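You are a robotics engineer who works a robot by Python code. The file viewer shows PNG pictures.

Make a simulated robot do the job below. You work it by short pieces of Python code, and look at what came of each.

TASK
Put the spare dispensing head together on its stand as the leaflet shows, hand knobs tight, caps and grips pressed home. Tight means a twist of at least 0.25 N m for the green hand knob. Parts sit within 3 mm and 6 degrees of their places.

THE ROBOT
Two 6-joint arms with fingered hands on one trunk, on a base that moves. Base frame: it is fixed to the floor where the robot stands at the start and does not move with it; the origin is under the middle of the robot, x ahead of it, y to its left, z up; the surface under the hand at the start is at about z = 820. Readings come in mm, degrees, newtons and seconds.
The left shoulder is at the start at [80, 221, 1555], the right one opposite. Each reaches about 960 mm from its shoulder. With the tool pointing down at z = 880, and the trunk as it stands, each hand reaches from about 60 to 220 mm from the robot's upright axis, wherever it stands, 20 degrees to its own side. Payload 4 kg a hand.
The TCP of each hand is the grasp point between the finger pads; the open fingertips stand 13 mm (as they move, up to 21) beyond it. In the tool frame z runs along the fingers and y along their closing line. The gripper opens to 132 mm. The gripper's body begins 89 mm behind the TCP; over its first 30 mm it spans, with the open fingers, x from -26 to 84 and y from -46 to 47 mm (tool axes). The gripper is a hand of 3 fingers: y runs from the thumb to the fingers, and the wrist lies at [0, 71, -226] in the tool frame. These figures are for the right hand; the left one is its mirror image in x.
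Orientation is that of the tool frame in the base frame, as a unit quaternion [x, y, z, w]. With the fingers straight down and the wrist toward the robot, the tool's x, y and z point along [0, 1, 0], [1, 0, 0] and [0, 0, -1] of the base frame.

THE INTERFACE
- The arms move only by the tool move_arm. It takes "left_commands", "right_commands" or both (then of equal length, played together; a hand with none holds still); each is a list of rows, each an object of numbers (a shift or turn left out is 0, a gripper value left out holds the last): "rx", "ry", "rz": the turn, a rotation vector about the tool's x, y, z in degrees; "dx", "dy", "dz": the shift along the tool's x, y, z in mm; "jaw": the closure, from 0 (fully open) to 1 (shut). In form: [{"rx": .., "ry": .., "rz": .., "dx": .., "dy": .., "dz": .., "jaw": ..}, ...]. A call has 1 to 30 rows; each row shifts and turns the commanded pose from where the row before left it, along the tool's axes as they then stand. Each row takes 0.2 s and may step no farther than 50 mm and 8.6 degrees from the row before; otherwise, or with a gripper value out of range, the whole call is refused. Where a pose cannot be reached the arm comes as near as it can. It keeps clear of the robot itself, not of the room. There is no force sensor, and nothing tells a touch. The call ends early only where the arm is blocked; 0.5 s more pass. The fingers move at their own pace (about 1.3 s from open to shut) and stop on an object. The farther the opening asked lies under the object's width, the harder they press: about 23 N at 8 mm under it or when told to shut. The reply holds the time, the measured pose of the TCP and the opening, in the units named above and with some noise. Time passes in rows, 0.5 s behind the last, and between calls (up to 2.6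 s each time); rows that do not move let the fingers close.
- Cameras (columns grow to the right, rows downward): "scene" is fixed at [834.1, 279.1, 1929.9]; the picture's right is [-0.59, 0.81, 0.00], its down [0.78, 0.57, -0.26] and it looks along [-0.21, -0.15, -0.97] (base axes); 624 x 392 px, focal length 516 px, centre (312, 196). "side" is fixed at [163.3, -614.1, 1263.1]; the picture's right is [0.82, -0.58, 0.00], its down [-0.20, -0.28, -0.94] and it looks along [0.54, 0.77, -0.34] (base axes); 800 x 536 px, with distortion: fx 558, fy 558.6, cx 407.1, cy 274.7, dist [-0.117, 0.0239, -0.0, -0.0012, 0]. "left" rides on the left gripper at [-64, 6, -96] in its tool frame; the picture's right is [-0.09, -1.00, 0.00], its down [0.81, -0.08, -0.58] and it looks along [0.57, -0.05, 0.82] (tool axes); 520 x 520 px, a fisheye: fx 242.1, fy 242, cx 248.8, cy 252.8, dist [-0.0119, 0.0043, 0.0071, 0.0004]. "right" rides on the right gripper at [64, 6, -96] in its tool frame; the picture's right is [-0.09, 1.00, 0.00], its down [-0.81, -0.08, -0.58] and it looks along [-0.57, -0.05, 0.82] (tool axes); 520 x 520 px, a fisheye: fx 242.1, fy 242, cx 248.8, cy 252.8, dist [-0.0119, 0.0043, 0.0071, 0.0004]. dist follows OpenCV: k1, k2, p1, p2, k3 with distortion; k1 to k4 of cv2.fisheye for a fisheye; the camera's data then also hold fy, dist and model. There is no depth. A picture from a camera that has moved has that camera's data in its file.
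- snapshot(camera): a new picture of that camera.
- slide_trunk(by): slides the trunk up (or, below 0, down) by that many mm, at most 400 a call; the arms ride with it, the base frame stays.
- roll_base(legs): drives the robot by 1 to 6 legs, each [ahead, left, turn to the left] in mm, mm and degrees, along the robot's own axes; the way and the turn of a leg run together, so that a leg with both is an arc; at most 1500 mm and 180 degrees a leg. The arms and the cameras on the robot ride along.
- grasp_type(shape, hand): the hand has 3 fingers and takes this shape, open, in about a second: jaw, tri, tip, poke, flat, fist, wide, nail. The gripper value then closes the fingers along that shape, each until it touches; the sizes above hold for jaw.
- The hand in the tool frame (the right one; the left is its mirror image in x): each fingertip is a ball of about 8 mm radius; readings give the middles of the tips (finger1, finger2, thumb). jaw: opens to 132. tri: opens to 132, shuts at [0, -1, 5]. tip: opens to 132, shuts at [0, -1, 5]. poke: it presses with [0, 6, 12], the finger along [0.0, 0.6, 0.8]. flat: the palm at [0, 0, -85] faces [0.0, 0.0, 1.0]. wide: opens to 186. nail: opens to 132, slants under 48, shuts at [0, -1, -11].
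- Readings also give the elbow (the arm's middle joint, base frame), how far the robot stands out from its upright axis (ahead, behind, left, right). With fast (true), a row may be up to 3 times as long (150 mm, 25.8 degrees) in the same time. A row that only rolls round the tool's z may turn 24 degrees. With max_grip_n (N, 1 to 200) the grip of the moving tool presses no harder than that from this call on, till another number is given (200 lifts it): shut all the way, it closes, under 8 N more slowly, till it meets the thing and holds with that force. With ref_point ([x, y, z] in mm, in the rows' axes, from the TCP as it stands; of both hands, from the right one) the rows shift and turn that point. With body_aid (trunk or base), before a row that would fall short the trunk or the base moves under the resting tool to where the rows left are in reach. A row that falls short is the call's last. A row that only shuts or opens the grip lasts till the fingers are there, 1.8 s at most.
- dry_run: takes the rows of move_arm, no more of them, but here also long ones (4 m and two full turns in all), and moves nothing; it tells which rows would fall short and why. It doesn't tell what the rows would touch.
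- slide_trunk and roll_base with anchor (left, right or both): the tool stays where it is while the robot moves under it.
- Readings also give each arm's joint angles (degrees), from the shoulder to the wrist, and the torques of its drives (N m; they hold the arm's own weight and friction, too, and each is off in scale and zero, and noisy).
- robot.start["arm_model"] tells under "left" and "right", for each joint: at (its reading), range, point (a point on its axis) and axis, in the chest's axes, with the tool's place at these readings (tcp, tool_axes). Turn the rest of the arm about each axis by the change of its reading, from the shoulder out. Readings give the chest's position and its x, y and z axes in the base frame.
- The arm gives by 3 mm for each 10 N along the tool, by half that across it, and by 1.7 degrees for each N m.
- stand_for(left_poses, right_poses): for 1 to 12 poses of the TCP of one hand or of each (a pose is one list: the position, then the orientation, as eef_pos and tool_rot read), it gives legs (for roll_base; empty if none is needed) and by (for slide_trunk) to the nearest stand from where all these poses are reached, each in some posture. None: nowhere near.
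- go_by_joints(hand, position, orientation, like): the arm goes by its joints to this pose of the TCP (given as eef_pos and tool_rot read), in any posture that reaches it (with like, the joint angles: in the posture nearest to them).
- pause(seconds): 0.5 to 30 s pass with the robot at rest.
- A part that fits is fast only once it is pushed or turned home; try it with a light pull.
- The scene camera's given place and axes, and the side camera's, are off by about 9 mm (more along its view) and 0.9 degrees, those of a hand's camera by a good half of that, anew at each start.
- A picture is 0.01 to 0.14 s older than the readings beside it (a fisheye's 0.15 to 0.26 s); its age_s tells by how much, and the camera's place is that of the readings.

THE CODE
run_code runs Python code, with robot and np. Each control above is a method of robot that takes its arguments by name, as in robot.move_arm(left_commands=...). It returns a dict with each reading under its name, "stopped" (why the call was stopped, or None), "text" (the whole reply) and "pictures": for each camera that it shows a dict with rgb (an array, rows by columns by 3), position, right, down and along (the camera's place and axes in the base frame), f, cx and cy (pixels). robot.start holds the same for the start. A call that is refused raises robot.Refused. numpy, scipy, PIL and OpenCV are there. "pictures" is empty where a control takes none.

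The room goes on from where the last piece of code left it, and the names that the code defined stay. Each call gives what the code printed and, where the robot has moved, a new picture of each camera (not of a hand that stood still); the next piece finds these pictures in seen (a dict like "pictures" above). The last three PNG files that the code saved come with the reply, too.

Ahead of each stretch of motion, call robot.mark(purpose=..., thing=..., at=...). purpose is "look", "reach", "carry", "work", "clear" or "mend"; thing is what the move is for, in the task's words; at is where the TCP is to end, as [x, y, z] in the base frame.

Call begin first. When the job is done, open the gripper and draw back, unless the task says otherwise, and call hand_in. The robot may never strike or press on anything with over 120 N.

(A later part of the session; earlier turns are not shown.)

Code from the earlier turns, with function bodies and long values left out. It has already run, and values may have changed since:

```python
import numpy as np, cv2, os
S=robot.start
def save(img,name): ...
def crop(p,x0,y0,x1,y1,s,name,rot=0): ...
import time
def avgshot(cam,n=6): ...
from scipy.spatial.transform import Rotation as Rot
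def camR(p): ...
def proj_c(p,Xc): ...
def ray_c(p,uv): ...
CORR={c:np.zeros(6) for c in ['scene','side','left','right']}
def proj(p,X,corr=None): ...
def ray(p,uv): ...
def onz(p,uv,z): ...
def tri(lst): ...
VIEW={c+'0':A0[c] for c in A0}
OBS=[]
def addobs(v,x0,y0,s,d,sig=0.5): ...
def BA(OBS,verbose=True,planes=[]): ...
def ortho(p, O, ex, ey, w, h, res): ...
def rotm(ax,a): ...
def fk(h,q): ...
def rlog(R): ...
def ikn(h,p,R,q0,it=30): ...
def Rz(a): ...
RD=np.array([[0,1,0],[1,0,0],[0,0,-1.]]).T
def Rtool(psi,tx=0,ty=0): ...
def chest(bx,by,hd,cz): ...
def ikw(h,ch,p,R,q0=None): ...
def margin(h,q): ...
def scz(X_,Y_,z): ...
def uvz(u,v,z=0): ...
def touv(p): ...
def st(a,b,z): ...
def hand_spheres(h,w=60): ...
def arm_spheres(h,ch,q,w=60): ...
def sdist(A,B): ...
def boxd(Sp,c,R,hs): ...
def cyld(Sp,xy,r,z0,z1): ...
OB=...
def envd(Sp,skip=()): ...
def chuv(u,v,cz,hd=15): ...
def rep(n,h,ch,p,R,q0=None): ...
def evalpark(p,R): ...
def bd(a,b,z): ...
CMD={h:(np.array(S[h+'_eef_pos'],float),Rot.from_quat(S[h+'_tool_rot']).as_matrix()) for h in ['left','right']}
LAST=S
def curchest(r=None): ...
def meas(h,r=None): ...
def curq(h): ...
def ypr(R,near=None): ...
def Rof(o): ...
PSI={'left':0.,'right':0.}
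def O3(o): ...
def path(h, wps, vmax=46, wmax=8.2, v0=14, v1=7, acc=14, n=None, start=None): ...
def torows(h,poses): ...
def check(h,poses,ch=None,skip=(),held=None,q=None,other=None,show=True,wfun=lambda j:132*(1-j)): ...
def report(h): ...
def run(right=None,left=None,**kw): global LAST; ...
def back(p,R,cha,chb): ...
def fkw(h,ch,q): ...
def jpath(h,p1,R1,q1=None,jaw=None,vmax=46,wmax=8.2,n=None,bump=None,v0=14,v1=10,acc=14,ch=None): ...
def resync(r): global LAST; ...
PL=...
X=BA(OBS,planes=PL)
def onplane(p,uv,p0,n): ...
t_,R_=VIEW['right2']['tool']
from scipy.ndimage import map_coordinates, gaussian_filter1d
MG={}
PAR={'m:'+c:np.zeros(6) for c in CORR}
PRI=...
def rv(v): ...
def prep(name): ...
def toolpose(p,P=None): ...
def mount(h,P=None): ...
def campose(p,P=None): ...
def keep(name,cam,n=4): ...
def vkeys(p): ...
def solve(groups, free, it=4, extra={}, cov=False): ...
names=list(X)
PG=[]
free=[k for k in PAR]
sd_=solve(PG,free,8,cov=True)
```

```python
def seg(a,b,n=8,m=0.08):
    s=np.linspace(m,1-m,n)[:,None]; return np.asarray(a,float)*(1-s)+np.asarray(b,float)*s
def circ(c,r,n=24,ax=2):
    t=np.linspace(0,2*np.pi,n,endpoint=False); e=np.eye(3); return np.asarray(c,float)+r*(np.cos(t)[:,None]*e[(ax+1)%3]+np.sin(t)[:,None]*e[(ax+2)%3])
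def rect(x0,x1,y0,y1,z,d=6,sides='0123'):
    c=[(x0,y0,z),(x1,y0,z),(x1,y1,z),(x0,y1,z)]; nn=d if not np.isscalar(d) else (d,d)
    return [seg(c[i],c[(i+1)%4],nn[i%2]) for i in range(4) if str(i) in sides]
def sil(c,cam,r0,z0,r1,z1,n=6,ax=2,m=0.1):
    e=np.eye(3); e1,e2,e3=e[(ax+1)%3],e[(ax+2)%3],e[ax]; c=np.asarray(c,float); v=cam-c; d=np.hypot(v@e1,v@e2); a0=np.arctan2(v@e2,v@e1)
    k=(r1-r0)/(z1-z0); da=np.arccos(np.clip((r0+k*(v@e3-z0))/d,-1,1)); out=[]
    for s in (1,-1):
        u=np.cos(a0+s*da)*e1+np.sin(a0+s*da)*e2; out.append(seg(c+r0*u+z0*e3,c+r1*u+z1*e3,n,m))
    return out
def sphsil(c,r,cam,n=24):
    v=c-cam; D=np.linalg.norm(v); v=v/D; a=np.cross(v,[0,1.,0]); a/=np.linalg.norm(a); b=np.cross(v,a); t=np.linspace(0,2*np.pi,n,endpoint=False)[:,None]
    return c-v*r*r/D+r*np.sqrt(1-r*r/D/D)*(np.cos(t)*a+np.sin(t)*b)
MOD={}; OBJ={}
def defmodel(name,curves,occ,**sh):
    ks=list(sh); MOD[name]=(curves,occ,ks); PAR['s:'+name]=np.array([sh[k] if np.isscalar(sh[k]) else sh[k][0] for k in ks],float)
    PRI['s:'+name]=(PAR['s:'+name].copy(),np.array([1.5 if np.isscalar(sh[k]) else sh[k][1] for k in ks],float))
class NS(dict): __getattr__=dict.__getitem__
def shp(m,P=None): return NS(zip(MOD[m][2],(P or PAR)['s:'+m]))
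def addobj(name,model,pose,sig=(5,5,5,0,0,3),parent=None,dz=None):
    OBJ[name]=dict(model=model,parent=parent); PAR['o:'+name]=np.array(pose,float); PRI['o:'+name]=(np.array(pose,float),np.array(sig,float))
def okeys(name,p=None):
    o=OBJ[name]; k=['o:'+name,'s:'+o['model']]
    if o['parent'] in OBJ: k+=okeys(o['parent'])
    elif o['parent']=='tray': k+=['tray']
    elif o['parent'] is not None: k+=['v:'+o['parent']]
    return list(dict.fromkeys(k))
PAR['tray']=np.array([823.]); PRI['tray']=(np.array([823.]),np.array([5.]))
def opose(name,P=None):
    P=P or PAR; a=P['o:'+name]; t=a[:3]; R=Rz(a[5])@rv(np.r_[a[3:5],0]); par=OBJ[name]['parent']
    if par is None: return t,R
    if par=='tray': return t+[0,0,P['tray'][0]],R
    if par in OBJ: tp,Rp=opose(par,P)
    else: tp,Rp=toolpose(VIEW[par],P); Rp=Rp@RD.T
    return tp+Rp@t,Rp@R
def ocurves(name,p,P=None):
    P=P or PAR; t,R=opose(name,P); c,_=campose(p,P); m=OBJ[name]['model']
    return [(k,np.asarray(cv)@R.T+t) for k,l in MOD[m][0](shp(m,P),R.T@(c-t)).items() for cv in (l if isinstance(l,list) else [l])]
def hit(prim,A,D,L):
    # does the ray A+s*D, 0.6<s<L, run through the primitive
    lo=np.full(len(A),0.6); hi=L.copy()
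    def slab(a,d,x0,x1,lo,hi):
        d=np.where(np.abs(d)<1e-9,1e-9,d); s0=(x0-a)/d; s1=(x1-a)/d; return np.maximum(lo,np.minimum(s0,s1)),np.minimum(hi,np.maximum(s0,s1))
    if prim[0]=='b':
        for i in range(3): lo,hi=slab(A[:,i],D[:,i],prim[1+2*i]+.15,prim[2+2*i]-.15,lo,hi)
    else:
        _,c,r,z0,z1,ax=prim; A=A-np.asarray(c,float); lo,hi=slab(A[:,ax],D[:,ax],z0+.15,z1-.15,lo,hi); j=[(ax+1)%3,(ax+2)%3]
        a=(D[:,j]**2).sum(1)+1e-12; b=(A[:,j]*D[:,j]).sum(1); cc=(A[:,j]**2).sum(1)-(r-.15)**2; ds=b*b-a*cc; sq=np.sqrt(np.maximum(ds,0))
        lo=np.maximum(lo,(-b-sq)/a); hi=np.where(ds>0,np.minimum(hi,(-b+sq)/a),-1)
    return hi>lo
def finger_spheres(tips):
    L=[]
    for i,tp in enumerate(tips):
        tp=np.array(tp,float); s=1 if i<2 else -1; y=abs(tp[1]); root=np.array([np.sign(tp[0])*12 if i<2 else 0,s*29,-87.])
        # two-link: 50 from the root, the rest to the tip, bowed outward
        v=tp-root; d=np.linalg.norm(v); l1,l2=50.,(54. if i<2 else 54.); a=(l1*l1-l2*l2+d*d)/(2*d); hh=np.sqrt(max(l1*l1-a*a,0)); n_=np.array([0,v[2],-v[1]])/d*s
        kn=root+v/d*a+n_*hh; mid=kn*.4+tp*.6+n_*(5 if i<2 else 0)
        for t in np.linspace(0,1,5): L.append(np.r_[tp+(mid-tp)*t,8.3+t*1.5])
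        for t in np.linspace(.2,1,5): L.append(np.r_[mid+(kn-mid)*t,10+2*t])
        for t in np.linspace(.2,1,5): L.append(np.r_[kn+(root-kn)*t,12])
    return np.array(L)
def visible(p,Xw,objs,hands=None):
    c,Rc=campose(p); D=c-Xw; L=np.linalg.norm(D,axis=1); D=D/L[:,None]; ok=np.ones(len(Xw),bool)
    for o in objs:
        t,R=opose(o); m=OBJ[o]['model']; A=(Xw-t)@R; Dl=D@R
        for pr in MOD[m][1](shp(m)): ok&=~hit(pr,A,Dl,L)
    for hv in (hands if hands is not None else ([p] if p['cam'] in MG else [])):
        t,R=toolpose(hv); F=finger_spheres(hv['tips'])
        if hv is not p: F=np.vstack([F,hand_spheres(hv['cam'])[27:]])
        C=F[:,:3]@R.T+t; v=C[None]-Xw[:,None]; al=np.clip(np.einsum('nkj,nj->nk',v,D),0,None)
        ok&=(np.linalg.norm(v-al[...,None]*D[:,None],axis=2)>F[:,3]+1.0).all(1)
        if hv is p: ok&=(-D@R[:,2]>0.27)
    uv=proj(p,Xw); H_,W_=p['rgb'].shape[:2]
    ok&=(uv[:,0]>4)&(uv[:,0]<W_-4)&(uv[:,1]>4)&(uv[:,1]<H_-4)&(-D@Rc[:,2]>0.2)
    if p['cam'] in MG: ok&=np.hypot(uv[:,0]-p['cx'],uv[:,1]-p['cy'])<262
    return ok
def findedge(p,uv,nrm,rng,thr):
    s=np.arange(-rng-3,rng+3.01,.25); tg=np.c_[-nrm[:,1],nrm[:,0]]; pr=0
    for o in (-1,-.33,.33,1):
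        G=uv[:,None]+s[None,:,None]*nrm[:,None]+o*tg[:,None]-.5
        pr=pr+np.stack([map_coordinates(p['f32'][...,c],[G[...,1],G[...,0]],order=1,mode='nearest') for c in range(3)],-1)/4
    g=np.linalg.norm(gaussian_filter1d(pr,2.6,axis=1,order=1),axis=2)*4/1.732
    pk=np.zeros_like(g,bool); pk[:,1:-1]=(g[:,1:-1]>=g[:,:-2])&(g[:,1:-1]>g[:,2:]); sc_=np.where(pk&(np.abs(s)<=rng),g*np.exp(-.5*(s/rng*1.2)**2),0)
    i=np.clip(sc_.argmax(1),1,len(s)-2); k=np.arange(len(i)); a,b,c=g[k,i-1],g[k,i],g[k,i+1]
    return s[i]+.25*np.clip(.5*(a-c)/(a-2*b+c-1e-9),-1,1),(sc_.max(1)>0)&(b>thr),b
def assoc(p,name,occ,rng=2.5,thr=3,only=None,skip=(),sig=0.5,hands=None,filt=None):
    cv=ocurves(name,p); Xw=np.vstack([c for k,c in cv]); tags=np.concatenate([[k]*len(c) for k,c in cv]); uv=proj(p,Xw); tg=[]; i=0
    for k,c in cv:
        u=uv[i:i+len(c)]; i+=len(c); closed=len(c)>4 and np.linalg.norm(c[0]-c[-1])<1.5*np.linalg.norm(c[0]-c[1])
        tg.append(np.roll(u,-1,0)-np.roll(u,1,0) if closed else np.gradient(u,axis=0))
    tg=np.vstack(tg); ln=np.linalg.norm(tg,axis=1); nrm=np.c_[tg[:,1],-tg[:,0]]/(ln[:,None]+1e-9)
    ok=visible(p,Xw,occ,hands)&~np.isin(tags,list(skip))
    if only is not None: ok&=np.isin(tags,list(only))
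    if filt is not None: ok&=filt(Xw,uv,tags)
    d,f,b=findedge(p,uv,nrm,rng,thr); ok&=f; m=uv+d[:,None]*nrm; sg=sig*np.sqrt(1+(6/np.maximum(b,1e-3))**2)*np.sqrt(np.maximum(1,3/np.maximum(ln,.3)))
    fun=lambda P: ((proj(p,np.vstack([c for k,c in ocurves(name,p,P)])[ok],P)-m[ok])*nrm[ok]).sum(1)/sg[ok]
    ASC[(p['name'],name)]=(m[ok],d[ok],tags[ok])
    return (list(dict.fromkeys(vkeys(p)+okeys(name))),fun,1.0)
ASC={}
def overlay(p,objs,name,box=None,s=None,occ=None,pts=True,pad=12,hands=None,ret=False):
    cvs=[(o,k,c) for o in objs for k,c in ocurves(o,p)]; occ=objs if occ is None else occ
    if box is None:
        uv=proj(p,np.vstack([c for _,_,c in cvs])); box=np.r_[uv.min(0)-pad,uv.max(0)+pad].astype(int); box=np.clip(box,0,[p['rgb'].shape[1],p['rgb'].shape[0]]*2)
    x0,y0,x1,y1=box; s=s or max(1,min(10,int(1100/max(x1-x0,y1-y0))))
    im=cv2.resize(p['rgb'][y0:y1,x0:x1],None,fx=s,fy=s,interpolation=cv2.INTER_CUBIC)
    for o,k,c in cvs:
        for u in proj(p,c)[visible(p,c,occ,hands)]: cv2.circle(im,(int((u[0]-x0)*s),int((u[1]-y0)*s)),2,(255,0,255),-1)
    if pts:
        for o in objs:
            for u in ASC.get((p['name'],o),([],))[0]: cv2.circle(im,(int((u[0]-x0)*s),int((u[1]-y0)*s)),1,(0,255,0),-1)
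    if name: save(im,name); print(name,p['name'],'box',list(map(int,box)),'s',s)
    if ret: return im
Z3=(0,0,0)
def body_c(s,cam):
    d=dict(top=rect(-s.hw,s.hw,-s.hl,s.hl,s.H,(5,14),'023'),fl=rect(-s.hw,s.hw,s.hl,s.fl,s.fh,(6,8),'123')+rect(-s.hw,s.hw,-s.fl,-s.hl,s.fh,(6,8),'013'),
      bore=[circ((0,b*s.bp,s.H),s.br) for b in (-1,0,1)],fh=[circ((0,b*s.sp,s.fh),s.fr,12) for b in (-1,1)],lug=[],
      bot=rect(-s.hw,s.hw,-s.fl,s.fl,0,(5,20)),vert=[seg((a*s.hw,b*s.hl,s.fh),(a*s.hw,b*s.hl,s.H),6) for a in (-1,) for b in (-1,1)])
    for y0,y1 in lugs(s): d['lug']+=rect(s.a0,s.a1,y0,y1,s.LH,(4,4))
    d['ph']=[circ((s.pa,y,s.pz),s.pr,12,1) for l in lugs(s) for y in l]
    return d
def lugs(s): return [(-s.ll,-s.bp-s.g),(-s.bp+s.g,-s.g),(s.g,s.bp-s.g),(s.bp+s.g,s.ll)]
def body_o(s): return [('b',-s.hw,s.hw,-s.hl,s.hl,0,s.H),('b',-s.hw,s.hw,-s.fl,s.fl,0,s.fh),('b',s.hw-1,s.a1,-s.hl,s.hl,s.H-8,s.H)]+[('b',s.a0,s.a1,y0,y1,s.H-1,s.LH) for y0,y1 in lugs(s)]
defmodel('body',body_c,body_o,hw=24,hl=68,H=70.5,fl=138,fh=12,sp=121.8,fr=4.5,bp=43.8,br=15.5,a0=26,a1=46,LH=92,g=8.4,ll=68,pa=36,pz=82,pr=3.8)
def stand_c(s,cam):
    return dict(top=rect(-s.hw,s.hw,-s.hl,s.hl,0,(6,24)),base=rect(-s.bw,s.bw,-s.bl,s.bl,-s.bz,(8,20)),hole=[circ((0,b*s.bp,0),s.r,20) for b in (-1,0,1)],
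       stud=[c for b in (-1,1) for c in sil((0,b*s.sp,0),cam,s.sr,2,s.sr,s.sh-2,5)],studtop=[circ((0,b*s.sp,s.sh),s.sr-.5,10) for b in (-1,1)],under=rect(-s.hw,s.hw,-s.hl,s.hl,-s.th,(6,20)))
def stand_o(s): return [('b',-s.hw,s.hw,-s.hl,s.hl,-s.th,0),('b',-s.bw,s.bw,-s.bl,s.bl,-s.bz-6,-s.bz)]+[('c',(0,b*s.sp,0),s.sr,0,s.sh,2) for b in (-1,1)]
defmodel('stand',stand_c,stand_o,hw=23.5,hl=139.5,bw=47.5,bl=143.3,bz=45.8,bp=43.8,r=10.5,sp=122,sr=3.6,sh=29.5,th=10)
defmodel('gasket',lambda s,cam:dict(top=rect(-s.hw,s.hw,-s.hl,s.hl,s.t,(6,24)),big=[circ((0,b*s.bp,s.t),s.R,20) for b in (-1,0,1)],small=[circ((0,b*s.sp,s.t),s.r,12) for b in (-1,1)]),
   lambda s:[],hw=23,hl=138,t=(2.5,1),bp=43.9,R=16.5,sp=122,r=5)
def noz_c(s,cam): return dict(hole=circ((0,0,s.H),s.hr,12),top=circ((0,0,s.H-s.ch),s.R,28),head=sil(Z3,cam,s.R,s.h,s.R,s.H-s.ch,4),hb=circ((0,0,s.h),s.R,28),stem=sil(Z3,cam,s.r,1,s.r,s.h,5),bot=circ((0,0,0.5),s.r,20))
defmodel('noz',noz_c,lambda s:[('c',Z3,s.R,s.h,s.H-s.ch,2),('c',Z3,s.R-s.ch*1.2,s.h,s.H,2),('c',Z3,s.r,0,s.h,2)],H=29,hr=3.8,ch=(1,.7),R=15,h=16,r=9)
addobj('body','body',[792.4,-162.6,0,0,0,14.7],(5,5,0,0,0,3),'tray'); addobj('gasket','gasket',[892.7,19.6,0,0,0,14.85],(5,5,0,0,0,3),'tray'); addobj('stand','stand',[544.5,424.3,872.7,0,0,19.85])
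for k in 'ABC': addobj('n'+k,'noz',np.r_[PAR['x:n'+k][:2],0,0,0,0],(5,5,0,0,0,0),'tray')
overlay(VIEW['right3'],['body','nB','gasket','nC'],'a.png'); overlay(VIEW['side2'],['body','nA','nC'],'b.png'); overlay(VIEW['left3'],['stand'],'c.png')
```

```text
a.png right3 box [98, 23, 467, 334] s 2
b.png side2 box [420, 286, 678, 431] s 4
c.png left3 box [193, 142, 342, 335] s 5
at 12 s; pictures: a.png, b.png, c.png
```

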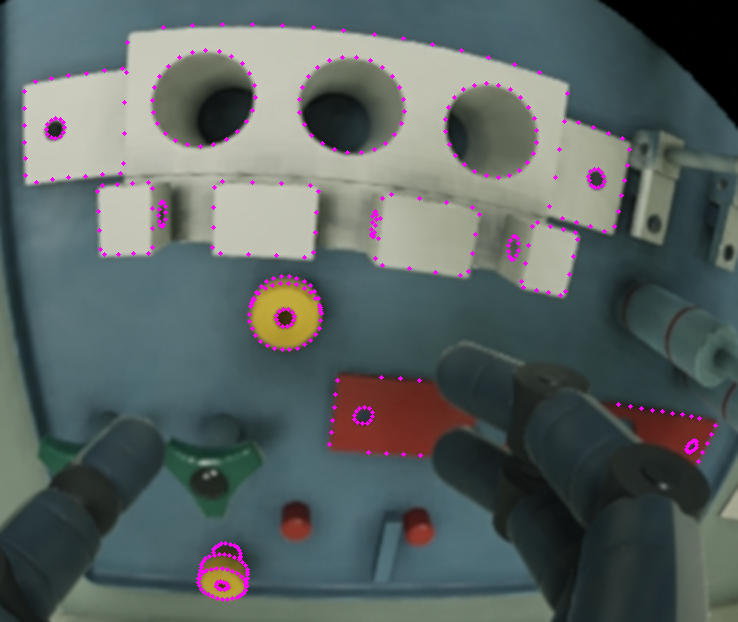

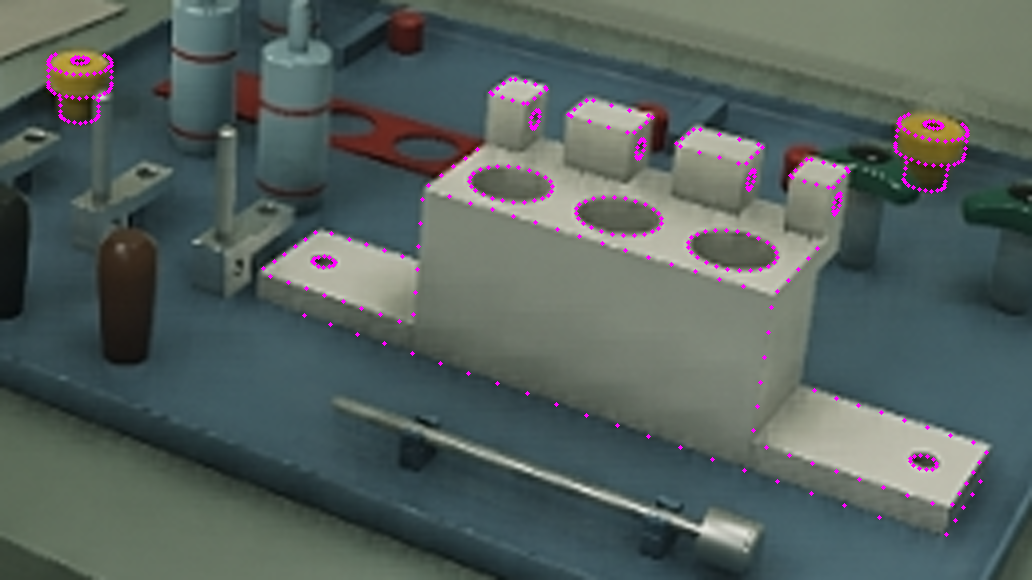

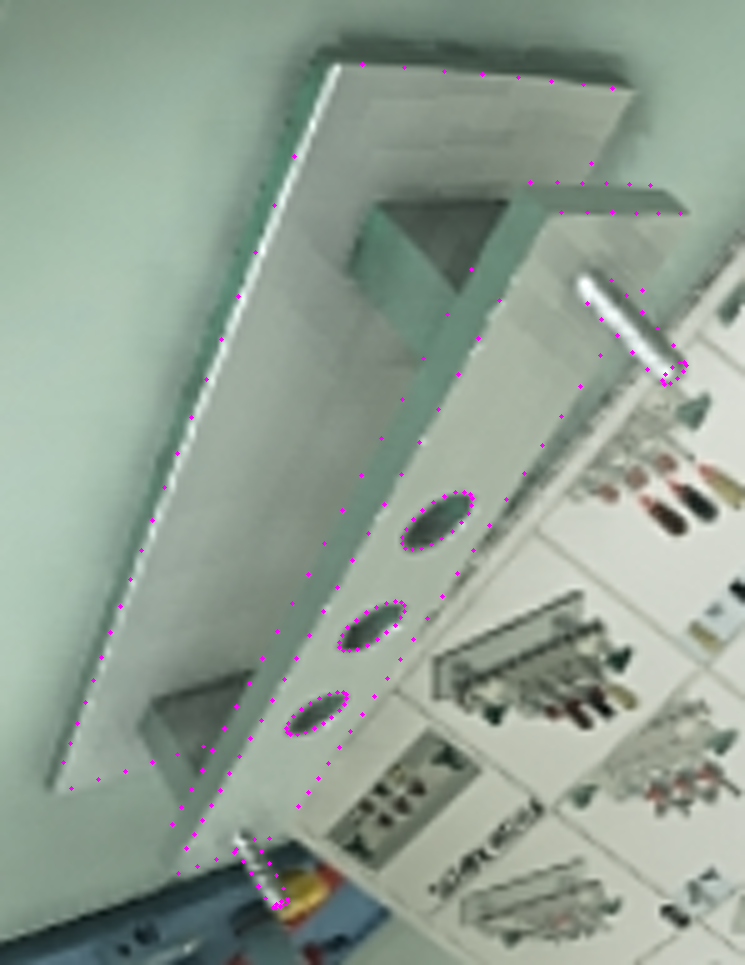

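```python
TRAYO=['body','gasket','nA','nB','nC']
FITS=[('right0',['body']),('right2',TRAYO),('right3',TRAYO),('side2',['body','gasket','nA','nC','stand']),('scene2',TRAYO+['stand']),('left0',['gasket','nA']),('left2',['stand']),('left3',['stand'])]
PRI['s:body'][1][2]=3; PRI['s:body'][1][11]=3
def fitall(FITS,free,rngs=(2.5,1.5),occ=None,more=[],extra={},**kw):
    for rg in rngs:
        G=[assoc(VIEW[v],o,occ or os_,rg,**kw) for v,os_ in FITS for o in os_]
        sd_=solve(G+more,free,3,extra=extra,cov=True)
    return G,sd_
fr=lambda pre:[k for k in PAR if k[:2] in pre]
t0=time.time()
G,sd_=fitall(FITS,fr(['m:','v:','s:','o:','tr','x:']),more=PG); print(time.time()-t0)
def show(keys,sd_=None):
    for k in keys:
        if k[0]=='s': print(k,{a:round(float(b),2) for a,b in shp(k[2:]).items()})
        else: print(k,PAR[k],'' if sd_ is None or k not in sd_ else sd_[k])
show(fr(['m:','v:','s:','o:','tr']),sd_)
for k,(m,d,t) in ASC.items(): print(k,len(d),round(float(np.sqrt(np.mean(d**2))),2) if len(d) else '')
p=VIEW['right3']; mt,mR=mount('right'); x0,y0,s=110,170,5; im=crop(p,x0,y0,400,330,s,'a.png')
for tp in p['tips']:
    for u in proj_c(p,(sphsil(tp,8,mt,48)-mt)@mR): cv2.circle(im,(int((u[0]-x0)*s),int((u[1]-y0)*s)),2,(255,0,255),-1)
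save(im,'a.png')
```

```text
9.666457176208496
m:scene [ 1.12 10.81 -3.39 -0.49  0.06  0.05] [1.75 2.01 1.92 0.1  0.08 0.1 ]
m:side [ 3.13  0.02  6.13 -0.12  0.21  0.45] [1.64 1.6  1.61 0.06 0.1  0.05]
m:left [ 0.89 -0.23 -3.25  0.1   0.02 -0.13] [0.94 1.26 1.41 0.11 0.13 0.11]
m:right [ 2.11 -0.28  4.47  0.31 -0.27  0.59] [0.65 1.07 1.29 0.08 0.09 0.1 ]
v:left0 [ 0.42  0.16 -0.43  0.02  0.01  0.07] [0.72 0.76 0.7  0.09 0.09 0.08]
v:right0 [ 0.11 -0.5  -0.24 -0.    0.04 -0.04] [0.75 0.74 0.51 0.09 0.08 0.07]
v:left1 [0. 0. 0. 0. 0. 0.] [0.8 0.8 0.8 0.1 0.1 0.1]
v:right1 [0. 0. 0. 0. 0. 0.] [0.8 0.8 0.8 0.1 0.1 0.1]
v:left2 [-0.74 -0.27 -1.08  0.02  0.1  -0.03] [0.64 0.62 0.63 0.08 0.09 0.08]
v:right2 [-1.42  0.28 -0.66  0.1  -0.03 -0.01] [0.57 0.56 0.52 0.07 0.07 0.06]
v:left3 [ 0.38  0.6   1.66  0.04 -0.05  0.02] [0.65 0.61 0.59 0.08 0.09 0.08]
v:right3 [ 1.04 -0.42  0.75 -0.07  0.07  0.01] [0.56 0.56 0.49 0.07 0.07 0.06]
tray [824.1] [1.45]
s:body {'hw': 24.09, 'hl': 67.93, 'H': 69.35, 'fl': 138.24, 'fh': 11.19, 'sp': 122.03, 'fr': 4.36, 'bp': 44.01, 'br': 15.29, 'a0': 25.91, 'a1': 46.07, 'LH': 91.33, 'g': 8.51, 'll': 68.1, 'pa': 35.87, 'pz': 81.03, 'pr': 3.47}
s:stand {'hw': 23.89, 'hl': 139.21, 'bw': 47.61, 'bl': 143.96, 'bz': 46.03, 'bp': 43.79, 'r': 10.26, 'sp': 121.97, 'sr': 3.16, 'sh': 29.71, 'th': 9.7}
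s:gasket {'hw': 23.25, 'hl': 138.51, 't': 1.47, 'bp': 44.0, 'R': 14.66, 'sp': 122.12, 'r': 4.55}
s:noz {'H': 27.6, 'hr': 3.88, 'ch': 1.52, 'R': 14.39, 'h': 15.52, 'r': 8.88}
o:body [ 792.55 -162.67    0.      0.      0.     14.72] [0.59 0.6  0.11]
o:gasket [892.47  19.82   0.     0.     0.    14.78] [0.59 0.57 0.12]
o:stand [544.76 424.58 873.26   0.     0.    19.82] [0.99 0.59 1.43 0.11]
o:nA [788.98 148.73   0.     0.     0.     0.  ] [0.62 0.46]
o:nB [ 877.65 -156.07    0.      0.      0.      0.  ] [0.63 0.65]
o:nC [1049.52 -142.03    0.      0.      0.      0.  ] [0.77 0.84]
('right0', 'body') 170 0.32
('right2', 'body') 265 0.38
('right2', 'gasket') 142 0.18
('right2', 'nA') 70 0.46
('right2', 'nB') 57 0.37
('right2', 'nC') 64 0.51
('right3', 'body') 241 0.3
('right3', 'gasket') 50 0.45
('right3', 'nA') 54 0.56
('right3', 'nB') 53 0.34
('right3', 'nC') 77 0.4
('side2', 'body') 297 0.3
('side2', 'gasket') 65 0.71
('side2', 'nA') 73 0.44
('side2', 'nC') 70 0.46
('side2', 'stand') 190 0.47
('scene2', 'body') 276 0.42
('scene2', 'gasket') 144 0.18
('scene2', 'nA') 62 0.29
('scene2', 'nB') 65 0.45
('scene2', 'nC') 66 0.47
('scene2', 'stand') 231 0.41
('left0', 'gasket') 80 0.57
('left0', 'nA') 59 0.43
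('left2', 'stand') 208 0.42
('left3', 'stand') 206 0.43
at 12 s; pictures: a.png
```

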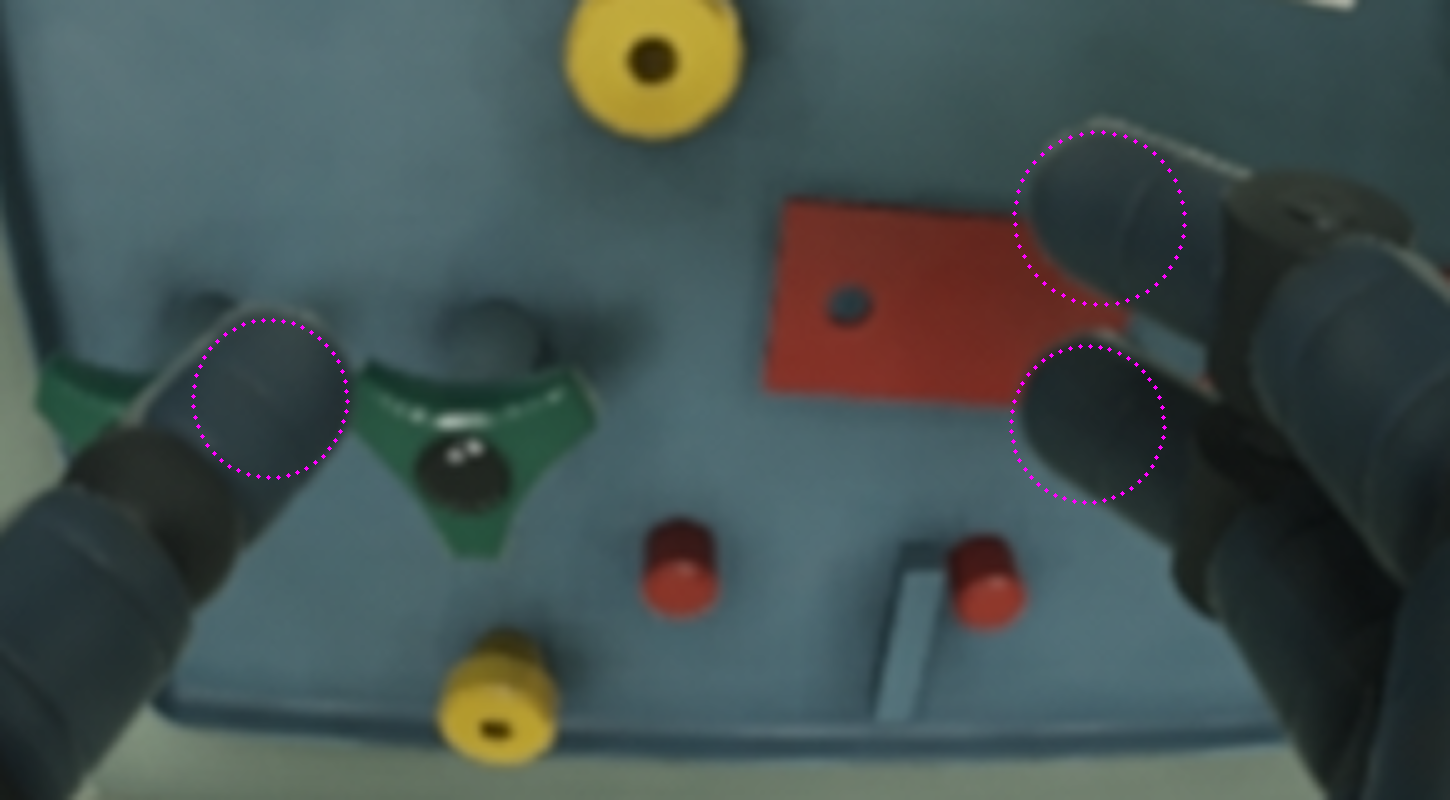

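```python
PAR['tipr']=np.array([8.,8.]); PRI['tipr']=(np.array([8.,8.]),np.array([.4,.4]))
def tipgroups(p,arcs,rng=3):
    out=[]; h=p['cam']
    for i,(a0,a1) in arcs.items():
        key='t:%s:%d'%(p['name'],i)
        if key not in PAR: PAR[key]=p['tips'][i].copy(); PRI[key]=(p['tips'][i].copy(),np.ones(3)*.3)
        def pr(P,key=key,i=i):
            mt,mR=mount(h,P); return proj_c(p,(sphsil(P[key],P['tipr'][int(i==2)],mt,60)-mt)@mR)
        uv=pr(PAR); nr=uv-uv.mean(0); nr/=np.linalg.norm(nr,axis=1,keepdims=True); an=(np.degrees(np.arctan2(-nr[:,1],nr[:,0]))-a0)%360
        d,f,b=findedge(p,uv,nr,rng,2); ok=f&(an<a1-a0); m=uv+d[:,None]*nr; print(key,ok.sum(),d[ok].round(1))
        out.append((['m:'+h,key,'tipr'],(lambda P,pr=pr,ok=ok,m=m,nr=nr:((pr(P)-m)*nr).sum(1)[ok]/.5),1))
    return out
TG=tipgroups(VIEW['right3'],{0:(135,240),1:(135,240),2:(-45,30)})+tipgroups(VIEW['right2'],{0:(135,240),1:(135,240),2:(-45,30)})+tipgroups(VIEW['right0'],{0:(130,200),1:(130,200),2:(-20,30)})
ALL=lambda:fr(['m:','v:','s:','o:','tr','x:','t:','ti'])
G,sd_=fitall(FITS,ALL(),more=PG+TG)
show(fr(['m:','v:','s:','o:','tr','t:','ti']),sd_); print(mount('right'))
overlay(VIEW['right3'],['nB'],'a.png'); overlay(VIEW['right2'],['gasket'],'b.png'); overlay(VIEW['left0'],['gasket','nA'],'c.png',box=[195,0,310,125])
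```

```text
t:right3:0 7 [-1.1 -2.8 -2.4 -2.1 -1.8 -1.8 -1.8]
t:right3:1 11 [-3.  -2.7 -2.4 -2.2 -1.9 -1.6 -1.1 -0.9 -0.6 -0.3 -0. ]
t:right3:2 12 [1.6 1.3 1.2 1.2 1.  0.7 0.5 0.5 0.7 0.8 0.8 0.9]
t:right2:0 8 [-3.1 -2.7 -2.4 -2.2 -1.9 -1.6 -1.2 -0.9]
t:right2:1 14 [ 0.4  1.   2.  -2.9 -2.7 -2.4 -2.2 -1.8 -1.5 -1.1 -0.8 -0.6 -0.4  0.3]
t:right2:2 12 [1.3 1.3 1.2 1.  0.9 0.9 0.8 0.6 0.6 0.5 0.6 0.7]
t:right0:0 11 [0.2 0.3 0.4 0.4 0.6 0.7 0.8 0.9 1.  1.1 1.1]
t:right0:1 12 [-0.8 -0.7 -0.3  0.   0.3  0.7  1.3  1.7  2.2  2.6  2.9  3.1]
t:right0:2 8 [1.5 1.2 0.9 0.9 1.  0.7 0.7 0.7]
m:scene [ 1.27 10.49 -5.   -0.49  0.05  0.05] [1.66 1.93 1.16 0.1  0.08 0.07]
m:side [ 3.06 -0.32  4.65 -0.1   0.21  0.44] [1.33 1.11 1.15 0.06 0.08 0.04]
m:left [ 0.78  0.53 -4.14  0.15  0.03 -0.12] [0.9  0.87 0.92 0.1  0.12 0.11]
m:right [ 1.25  0.45  3.78  0.31 -0.24  0.65] [0.31 0.23 0.49 0.08 0.08 0.07]
v:left0 [ 0.63  0.19 -0.28  0.01  0.    0.04] [0.7  0.76 0.69 0.09 0.09 0.08]
v:right0 [ 0.55 -0.82 -0.44 -0.02  0.06 -0.03] [0.56 0.56 0.5  0.09 0.08 0.07]
v:left1 [0. 0. 0. 0. 0. 0.] [0.8 0.8 0.8 0.1 0.1 0.1]
v:right1 [0. 0. 0. 0. 0. 0.] [0.8 0.8 0.8 0.1 0.1 0.1]
v:left2 [-0.64 -0.24 -0.92  0.01  0.08 -0.03] [0.64 0.62 0.63 0.08 0.09 0.08]
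v:right2 [-1.76  0.37 -0.68  0.05 -0.03  0.02] [0.5  0.51 0.51 0.07 0.07 0.06]
v:left3 [ 0.44  0.7   1.65  0.03 -0.05  0.03] [0.64 0.61 0.58 0.08 0.09 0.08]
v:right3 [ 0.59 -0.29  0.59 -0.12  0.06  0.03] [0.46 0.48 0.46 0.07 0.07 0.06]
tray [824.72] [0.71]
s:body {'hw': 24.12, 'hl': 68.01, 'H': 69.38, 'fl': 138.37, 'fh': 11.19, 'sp': 122.15, 'fr': 4.37, 'bp': 44.06, 'br': 15.31, 'a0': 25.95, 'a1': 46.13, 'LH': 91.4, 'g': 8.52, 'll': 68.18, 'pa': 35.97, 'pz': 81.18, 'pr': 3.44}
s:stand {'hw': 23.92, 'hl': 139.31, 'bw': 47.65, 'bl': 144.09, 'bz': 46.09, 'bp': 43.81, 'r': 10.27, 'sp': 122.02, 'sr': 3.11, 'sh': 29.73, 'th': 9.72}
s:gasket {'hw': 23.32, 'hl': 138.66, 't': 1.23, 'bp': 44.12, 'R': 14.56, 'sp': 122.18, 'r': 4.47}
s:noz {'H': 27.64, 'hr': 3.88, 'ch': 1.52, 'R': 14.4, 'h': 15.55, 'r': 8.93}
o:body [ 792.48 -163.2     0.      0.      0.     14.71] [0.49 0.46 0.07]
o:gasket [892.52  19.51   0.     0.     0.    14.78] [0.5  0.44 0.09]
o:stand [544.45 424.62 873.91   0.     0.    19.83] [0.68 0.57 0.71 0.09]
o:nA [788.89 148.53   0.     0.     0.     0.  ] [0.48 0.41]
o:nB [ 877.67 -156.6     0.      0.      0.      0.  ] [0.53 0.49]
o:nC [1049.68 -142.54    0.      0.      0.      0.  ] [0.67 0.6 ]
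tipr [7.83 7.75] [0.27 0.29]
t:right3:0 [11.62 40.8   4.66] [0.26 0.21 0.28]
t:right3:1 [-11.36  41.22   5.09] [0.25 0.17 0.27]
t:right3:2 [  0.34 -41.8    4.75] [0.24 0.2  0.27]
t:right2:0 [11.9  40.89  4.77] [0.25 0.19 0.28]
t:right2:1 [-11.48  41.12   5.02] [0.25 0.18 0.27]
t:right2:2 [  0.34 -41.83   4.74] [0.24 0.2  0.27]
t:right0:0 [12.27 73.8   5.47] [0.23 0.21 0.26]
t:right0:1 [-12.01  74.09   5.14] [0.26 0.21 0.27]
t:right0:2 [ -0.18 -75.14   4.41] [0.26 0.24 0.27]
(array([ 61.36,   7.  , -93.57]), array([[-0.11, -0.82, -0.57],
       [ 0.99, -0.09, -0.06],
       [-0.  , -0.57,  0.82]]))
a.png right3 box [211, 150, 269, 209] s 10
b.png right2 box [244, 151, 404, 213] s 6
c.png left0 box [195, 0, 310, 125] s 8
at 12 s; pictures: a.png, b.png, c.png
```

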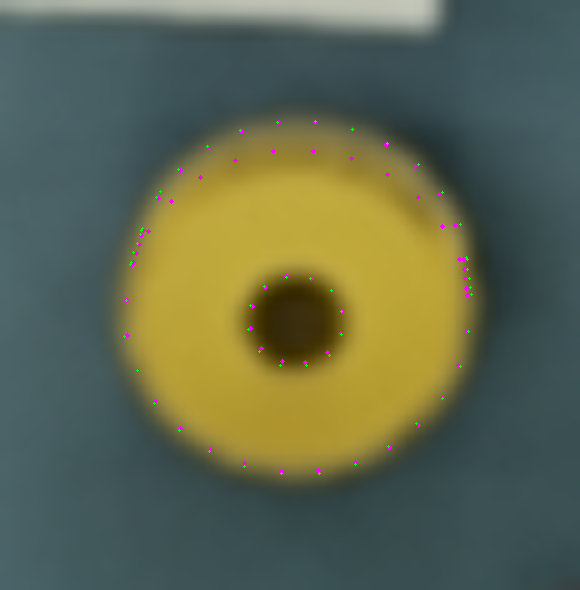

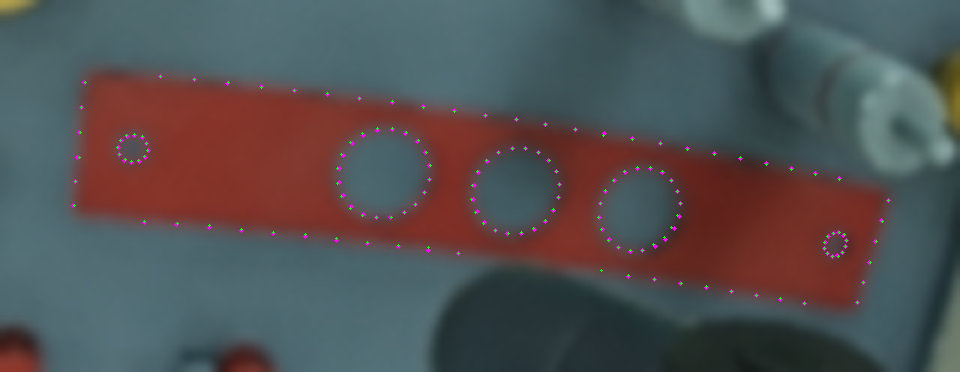

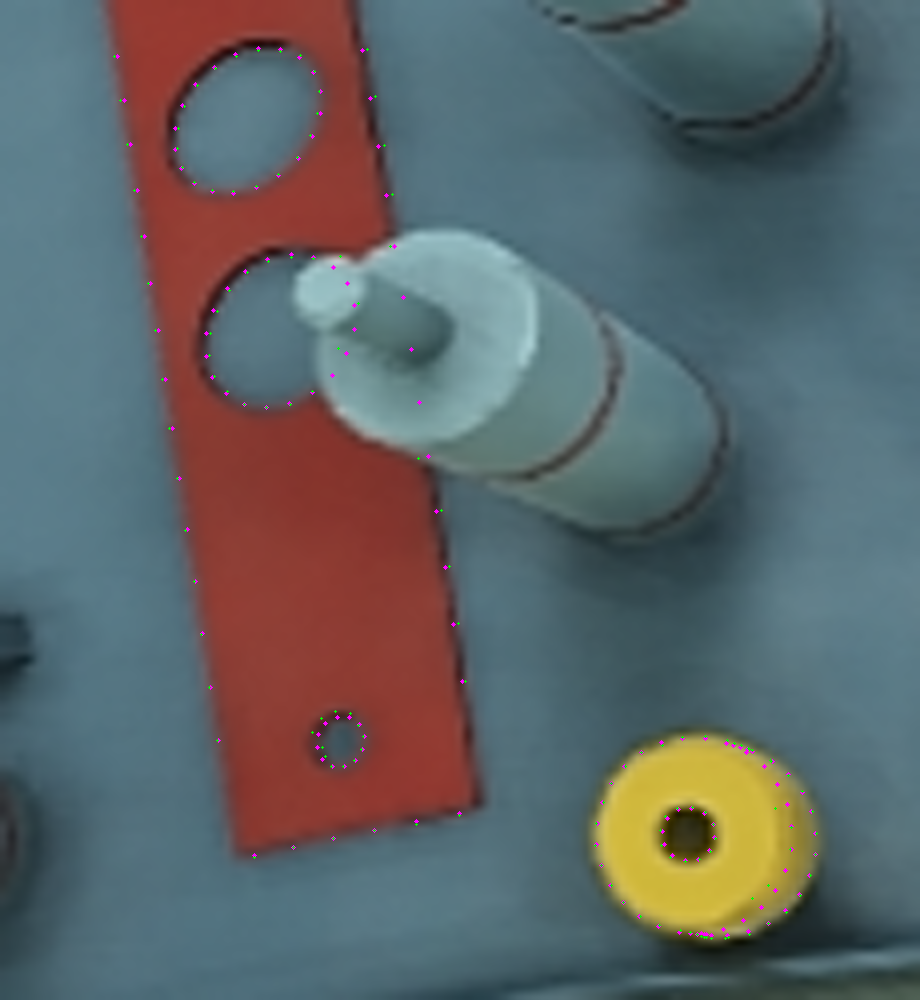

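```python
def hand_spheres(h,w=60):
    sx=1 if h=='right' else -1
    F=finger_spheres([[12,w/2+8,5],[-12,w/2+8,5],[0,-w/2-8,5]])
    return np.vstack([F,[[0,0,-112,30],[0,20,-112,29],[0,-20,-112,29],[0,0,-130,40],[0,30,-170,45],[0,71,-226,65],[sx*68,6,-104,17],[sx*45,6,-115,20]]])
NF=45
import inspect
def visible(p,Xw,objs,hands=None):
    c,Rc=campose(p); D=c-Xw; L=np.linalg.norm(D,axis=1); D=D/L[:,None]; ok=np.ones(len(Xw),bool)
    for o in objs:
        t,R=opose(o); m=OBJ[o]['model']; A=(Xw-t)@R; Dl=D@R
        for pr in MOD[m][1](shp(m)): ok&=~hit(pr,A,Dl,L)
    for hv in (hands if hands is not None else ([p] if p['cam'] in MG else [])):
        t,R=toolpose(hv); F=finger_spheres(hv['tips'])
        if hv is not p: F=np.vstack([F,hand_spheres(hv['cam'])[NF:]])
        C=F[:,:3]@R.T+t; v=C[None]-Xw[:,None]; al=np.clip(np.einsum('nkj,nj->nk',v,D),0,L[:,None])
        ok&=(np.linalg.norm(v-al[...,None]*D[:,None],axis=2)>F[:,3]+1.0).all(1)
        if hv is p: ok&=(-D@R[:,2]>0.27)
    uv=proj(p,Xw); H_,W_=p['rgb'].shape[:2]
    ok&=(uv[:,0]>4)&(uv[:,0]<W_-4)&(uv[:,1]>4)&(uv[:,1]<H_-4)&(-D@Rc[:,2]>0.2)
    if p['cam'] in MG: ok&=np.hypot(uv[:,0]-p['cx'],uv[:,1]-p['cy'])<262
    return ok
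TZ=824.5
sh=np.array([3.7,-1.5,0]); 
for k,o in list(OB.items()):
    if k in('table','leaflet','wall'): continue
    if k in('stand','studL','studR'): continue
    OB[k]=(o[0],o[1]+(sh if o[0]=='b' else sh[:2]))+o[2:]
SC=np.r_[PAR['o:stand'][:2],0]; SPSI=PAR['o:stand'][5]
OB.update({'stand':('b',st(0,0,848),Rz(SPSI),np.array([24,140,26])),'studL':('c',st(0,122,0),4,874,904),'studR':('c',st(0,-122,0),4,874,904)})
def sync(h,v,rot=True):
    t,R=toolpose(VIEW[v]); print('sync',h,t-CMD[h][0],np.degrees(rlog(R@CMD[h][1].T))); CMD[h]=(t,R if rot else CMD[h][1])
sync('right','right3'); sync('left','left3')
jw=lambda w:1-w/132.
n=opose('nB')[0]; Rg=Rtool(107); g=n+[0,0,27.8]-Rg@np.array([0,1.2,0]); print(g)
Rp=path('right',[(g+[0,0,60],108,jw(54)),(g,107,jw(48))],vmax=30,v1=5); check('right',Rp,skip=['nB'])
robot.mark(purpose='reach',thing='first yellow nozzle',at=g.tolist())
r=run(Rp); p=keep('right4','right')
G,sd_=fitall([('right4',['body','nB','gasket','nC'])],['v:right4'],rngs=(4,2,1.5)); show(['v:right4'],sd_)
t,R=toolpose(p); print('tool',t,ypr(R),'nozzle in tool',R.T@(opose('nB')[0]-t))
overlay(p,['body','nB','gasket','nC'],'a.png',box=[130,150,390,370])
```

```text
sync right [-2.37 -0.62  1.92] [ 0.16  0.08 -0.2 ]
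sync left [-1.43 -1.96  3.27] [ 0.   -0.16 -0.14]
[ 878.02 -157.74  852.52]
right 5 rows; ik err 0.0 margin (np.float64(5.7), 'row', 0, 'J', 4) dq 5 qend [  -1.   22.   85.  -41. -102. -102.] [('lugs', (13.3, 3)), ('table', (13.7, 4)), ('k2', (33.4, 4)), ('body', (34.4, 4)), ('flange', (39.8, 4))]
right pos [ 877.8 -157.1  850.5] ypr [107.14  -0.15   0.21] | off [-0.22  0.64 -2.02] rot [0.08 0.24 0.14] | w 48.4 q [  -1.   21.   86.  -41. -102. -102.] t 13.8 chest 1351.1
v:right4 [ 0.74 -0.04 -0.59 -0.2   0.09 -0.  ] [0.03 0.03 0.04 0.03 0.03 0.02]
tool [ 878.51 -157.61  850.19] [107.13  -0.01   0.26] nozzle in tool [ 0.39  1.22 25.47]
a.png right4 box [130, 150, 390, 370] s 4
at 14 s; pictures: scene, right, side, a.png
```

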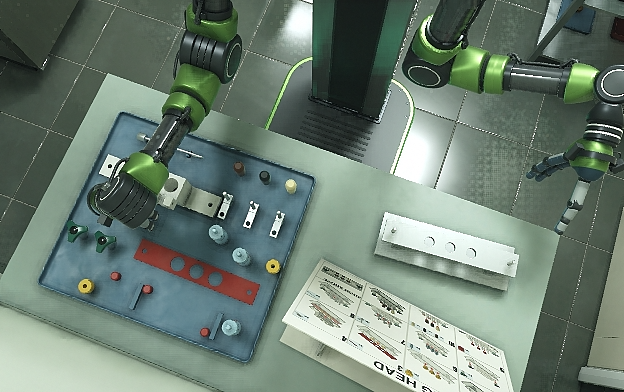

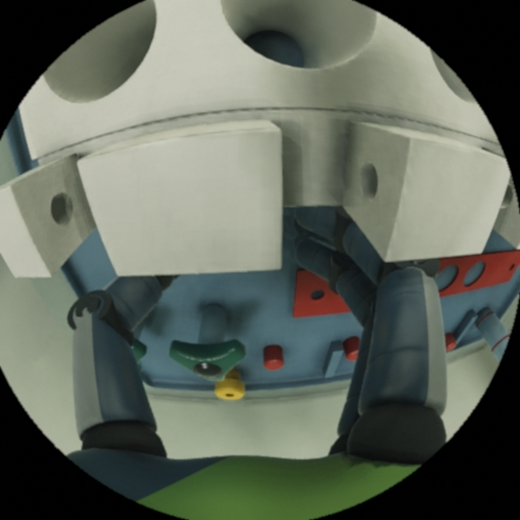

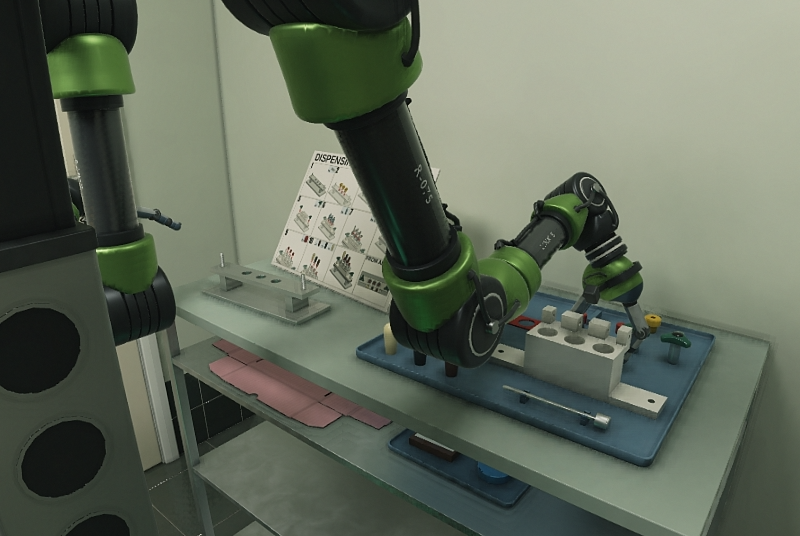

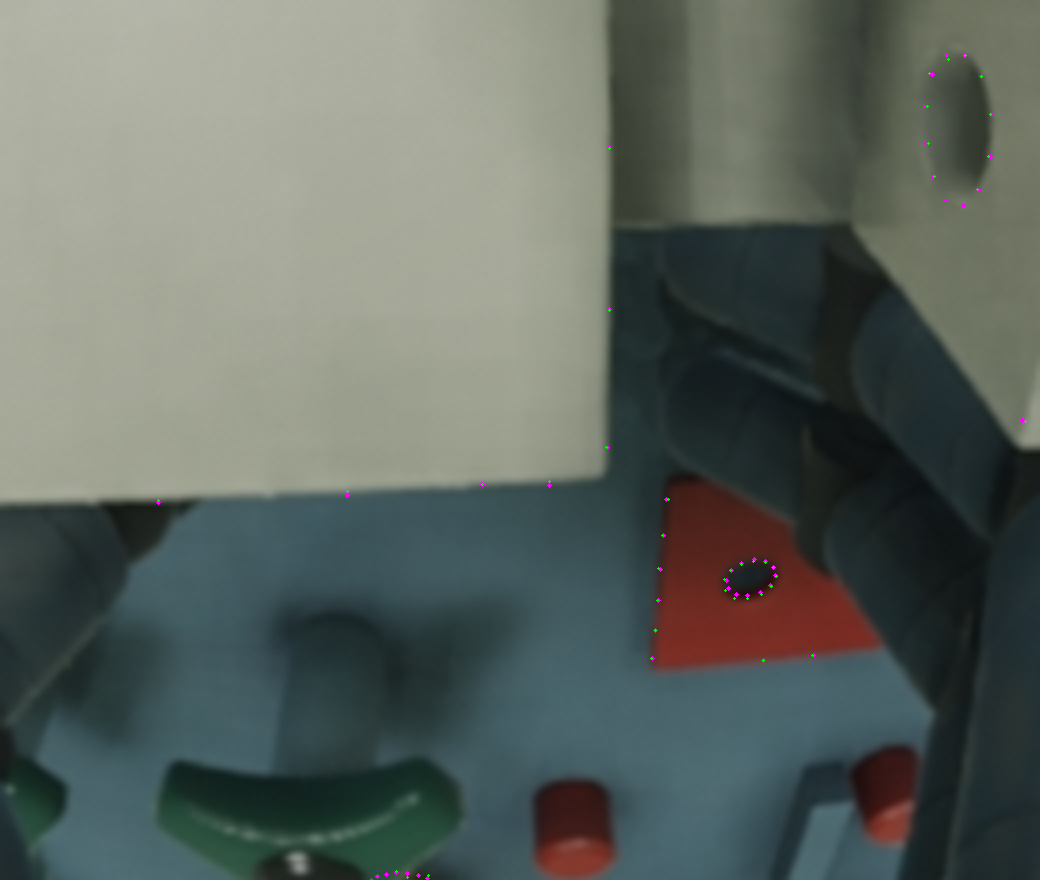

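```python
def hold(h,jaw,d=(0,0,0)): return [(CMD[h][0]+np.array(d,float),CMD[h][1],jaw,PSI[h])]
c0=CMD['right'][0]+[0,0,1.8]
rows=[(c0,CMD['right'][1],jw(38),PSI['right']),(c0,CMD['right'][1],jw(14),PSI['right'])]
r=run(rows); print(r['right_fingertips'])
OB.pop('nB')
robot.mark(purpose='carry',thing='first yellow nozzle',at=st(0,44,890).tolist())
HN=np.array([[0,1.2,5,15],[0,1.2,20,9]])
tgt=st(0,44,874+27.5+12)
Rp=path('right',[(c0+[1,0,50],108),(c0+[-5,10,105],120),([800,30,985],160),([640,270,975],208),(tgt+[8,-14,22],224),(tgt,225)]); check('right',Rp,held=HN,other=arm_spheres('left',curchest(),curq('left'),132))
print(robot.dry_run(right_commands=torows('right',Rp))['text'])
```

```text
right pos [ 877.3 -157.4  851.9] ypr [107.14  -0.13   0.1 ] | off [-0.72  0.34 -2.42] rot [0.1  0.13 0.14] | w 24.0 q [  -1.   21.   86.  -41. -102. -102.] t 15.1 chest 1351.1
[[12.4, 17.8, 4.8], [-12.5, 18.8, 5.2], [-0.1, -17.9, 3.0]]
right 22 rows; ik err 0.0 margin (np.float64(6.5), 'row', 2, 'J', 4) dq 10 qend [ -65.   51.   45.  -24.  -63. -140.] [('stand', (10.5, 21)), ('lugs', (14.3, 0)), ('table', (20.7, 0)), ('k2', (33.1, 0)), ('p1', (35.7, 7))]
every row is in reach
right fingertips at the last pose, as now bent (base frame): [[526.0, 445.0, 907.0], [508.0, 462.0, 906.0], [543.0, 479.0, 908.0]]
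at 15 s; pictures: scene, right, side
```

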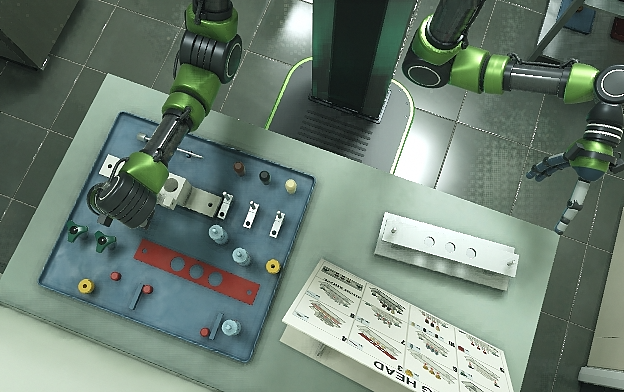

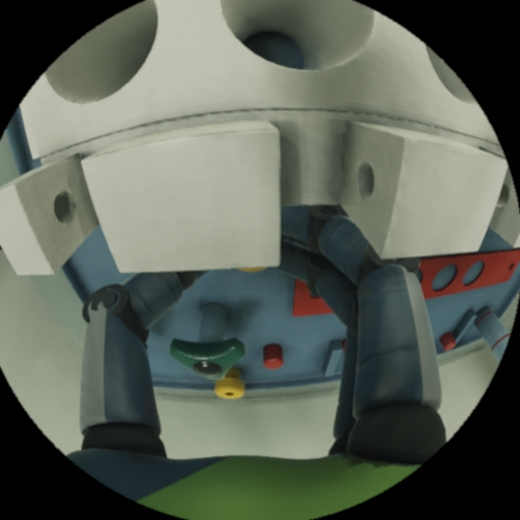

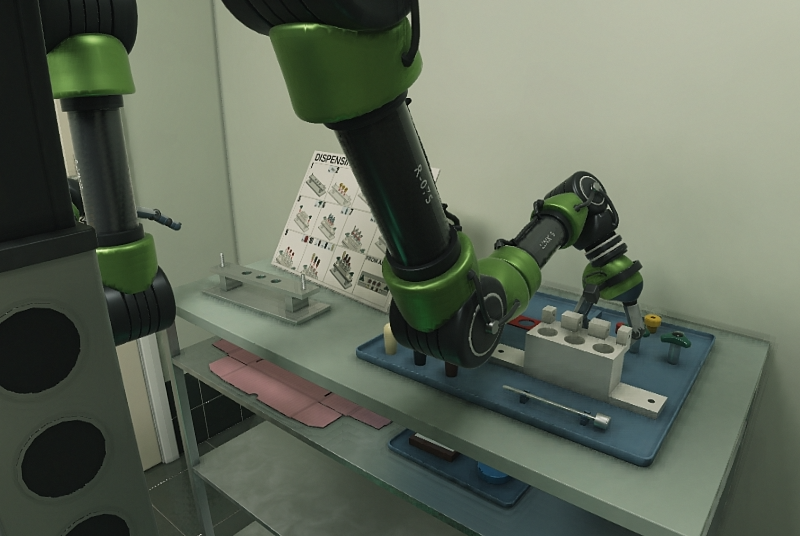

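```python
r=run(Rp); print(r['right_fingertips'])
p=keep('right5','right'); pl=keep('left5','left')
addobj('h1','noz',[1.2,0,-27.3,0,0,0],(2,2,2,4,4,0),'right5')
overlay(p,['stand','h1'],'a.png',box=[150,110,370,380],pts=False)
overlay(pl,['stand','h1'],'b.png',box=[220,170,360,330],pts=False)
```

```text
right pos [529.7 466.7 912.8] ypr [224.61   0.11  -0.04] | off [ 0.17  0.69 -0.7 ] rot [ 0.11 -0.04 -0.39] | w 24.3 q [ -65.   49.   47.  -24.  -64. -140.] t 20.8 chest 1350.2
[[12.2, 16.5, 4.0], [-12.5, 18.8, 5.2], [0.5, -18.1, 1.7]]
a.png right5 box [150, 110, 370, 380] s 4
b.png left5 box [220, 170, 360, 330] s 6
at 21 s; pictures: scene, right, side, a.png, b.png
```

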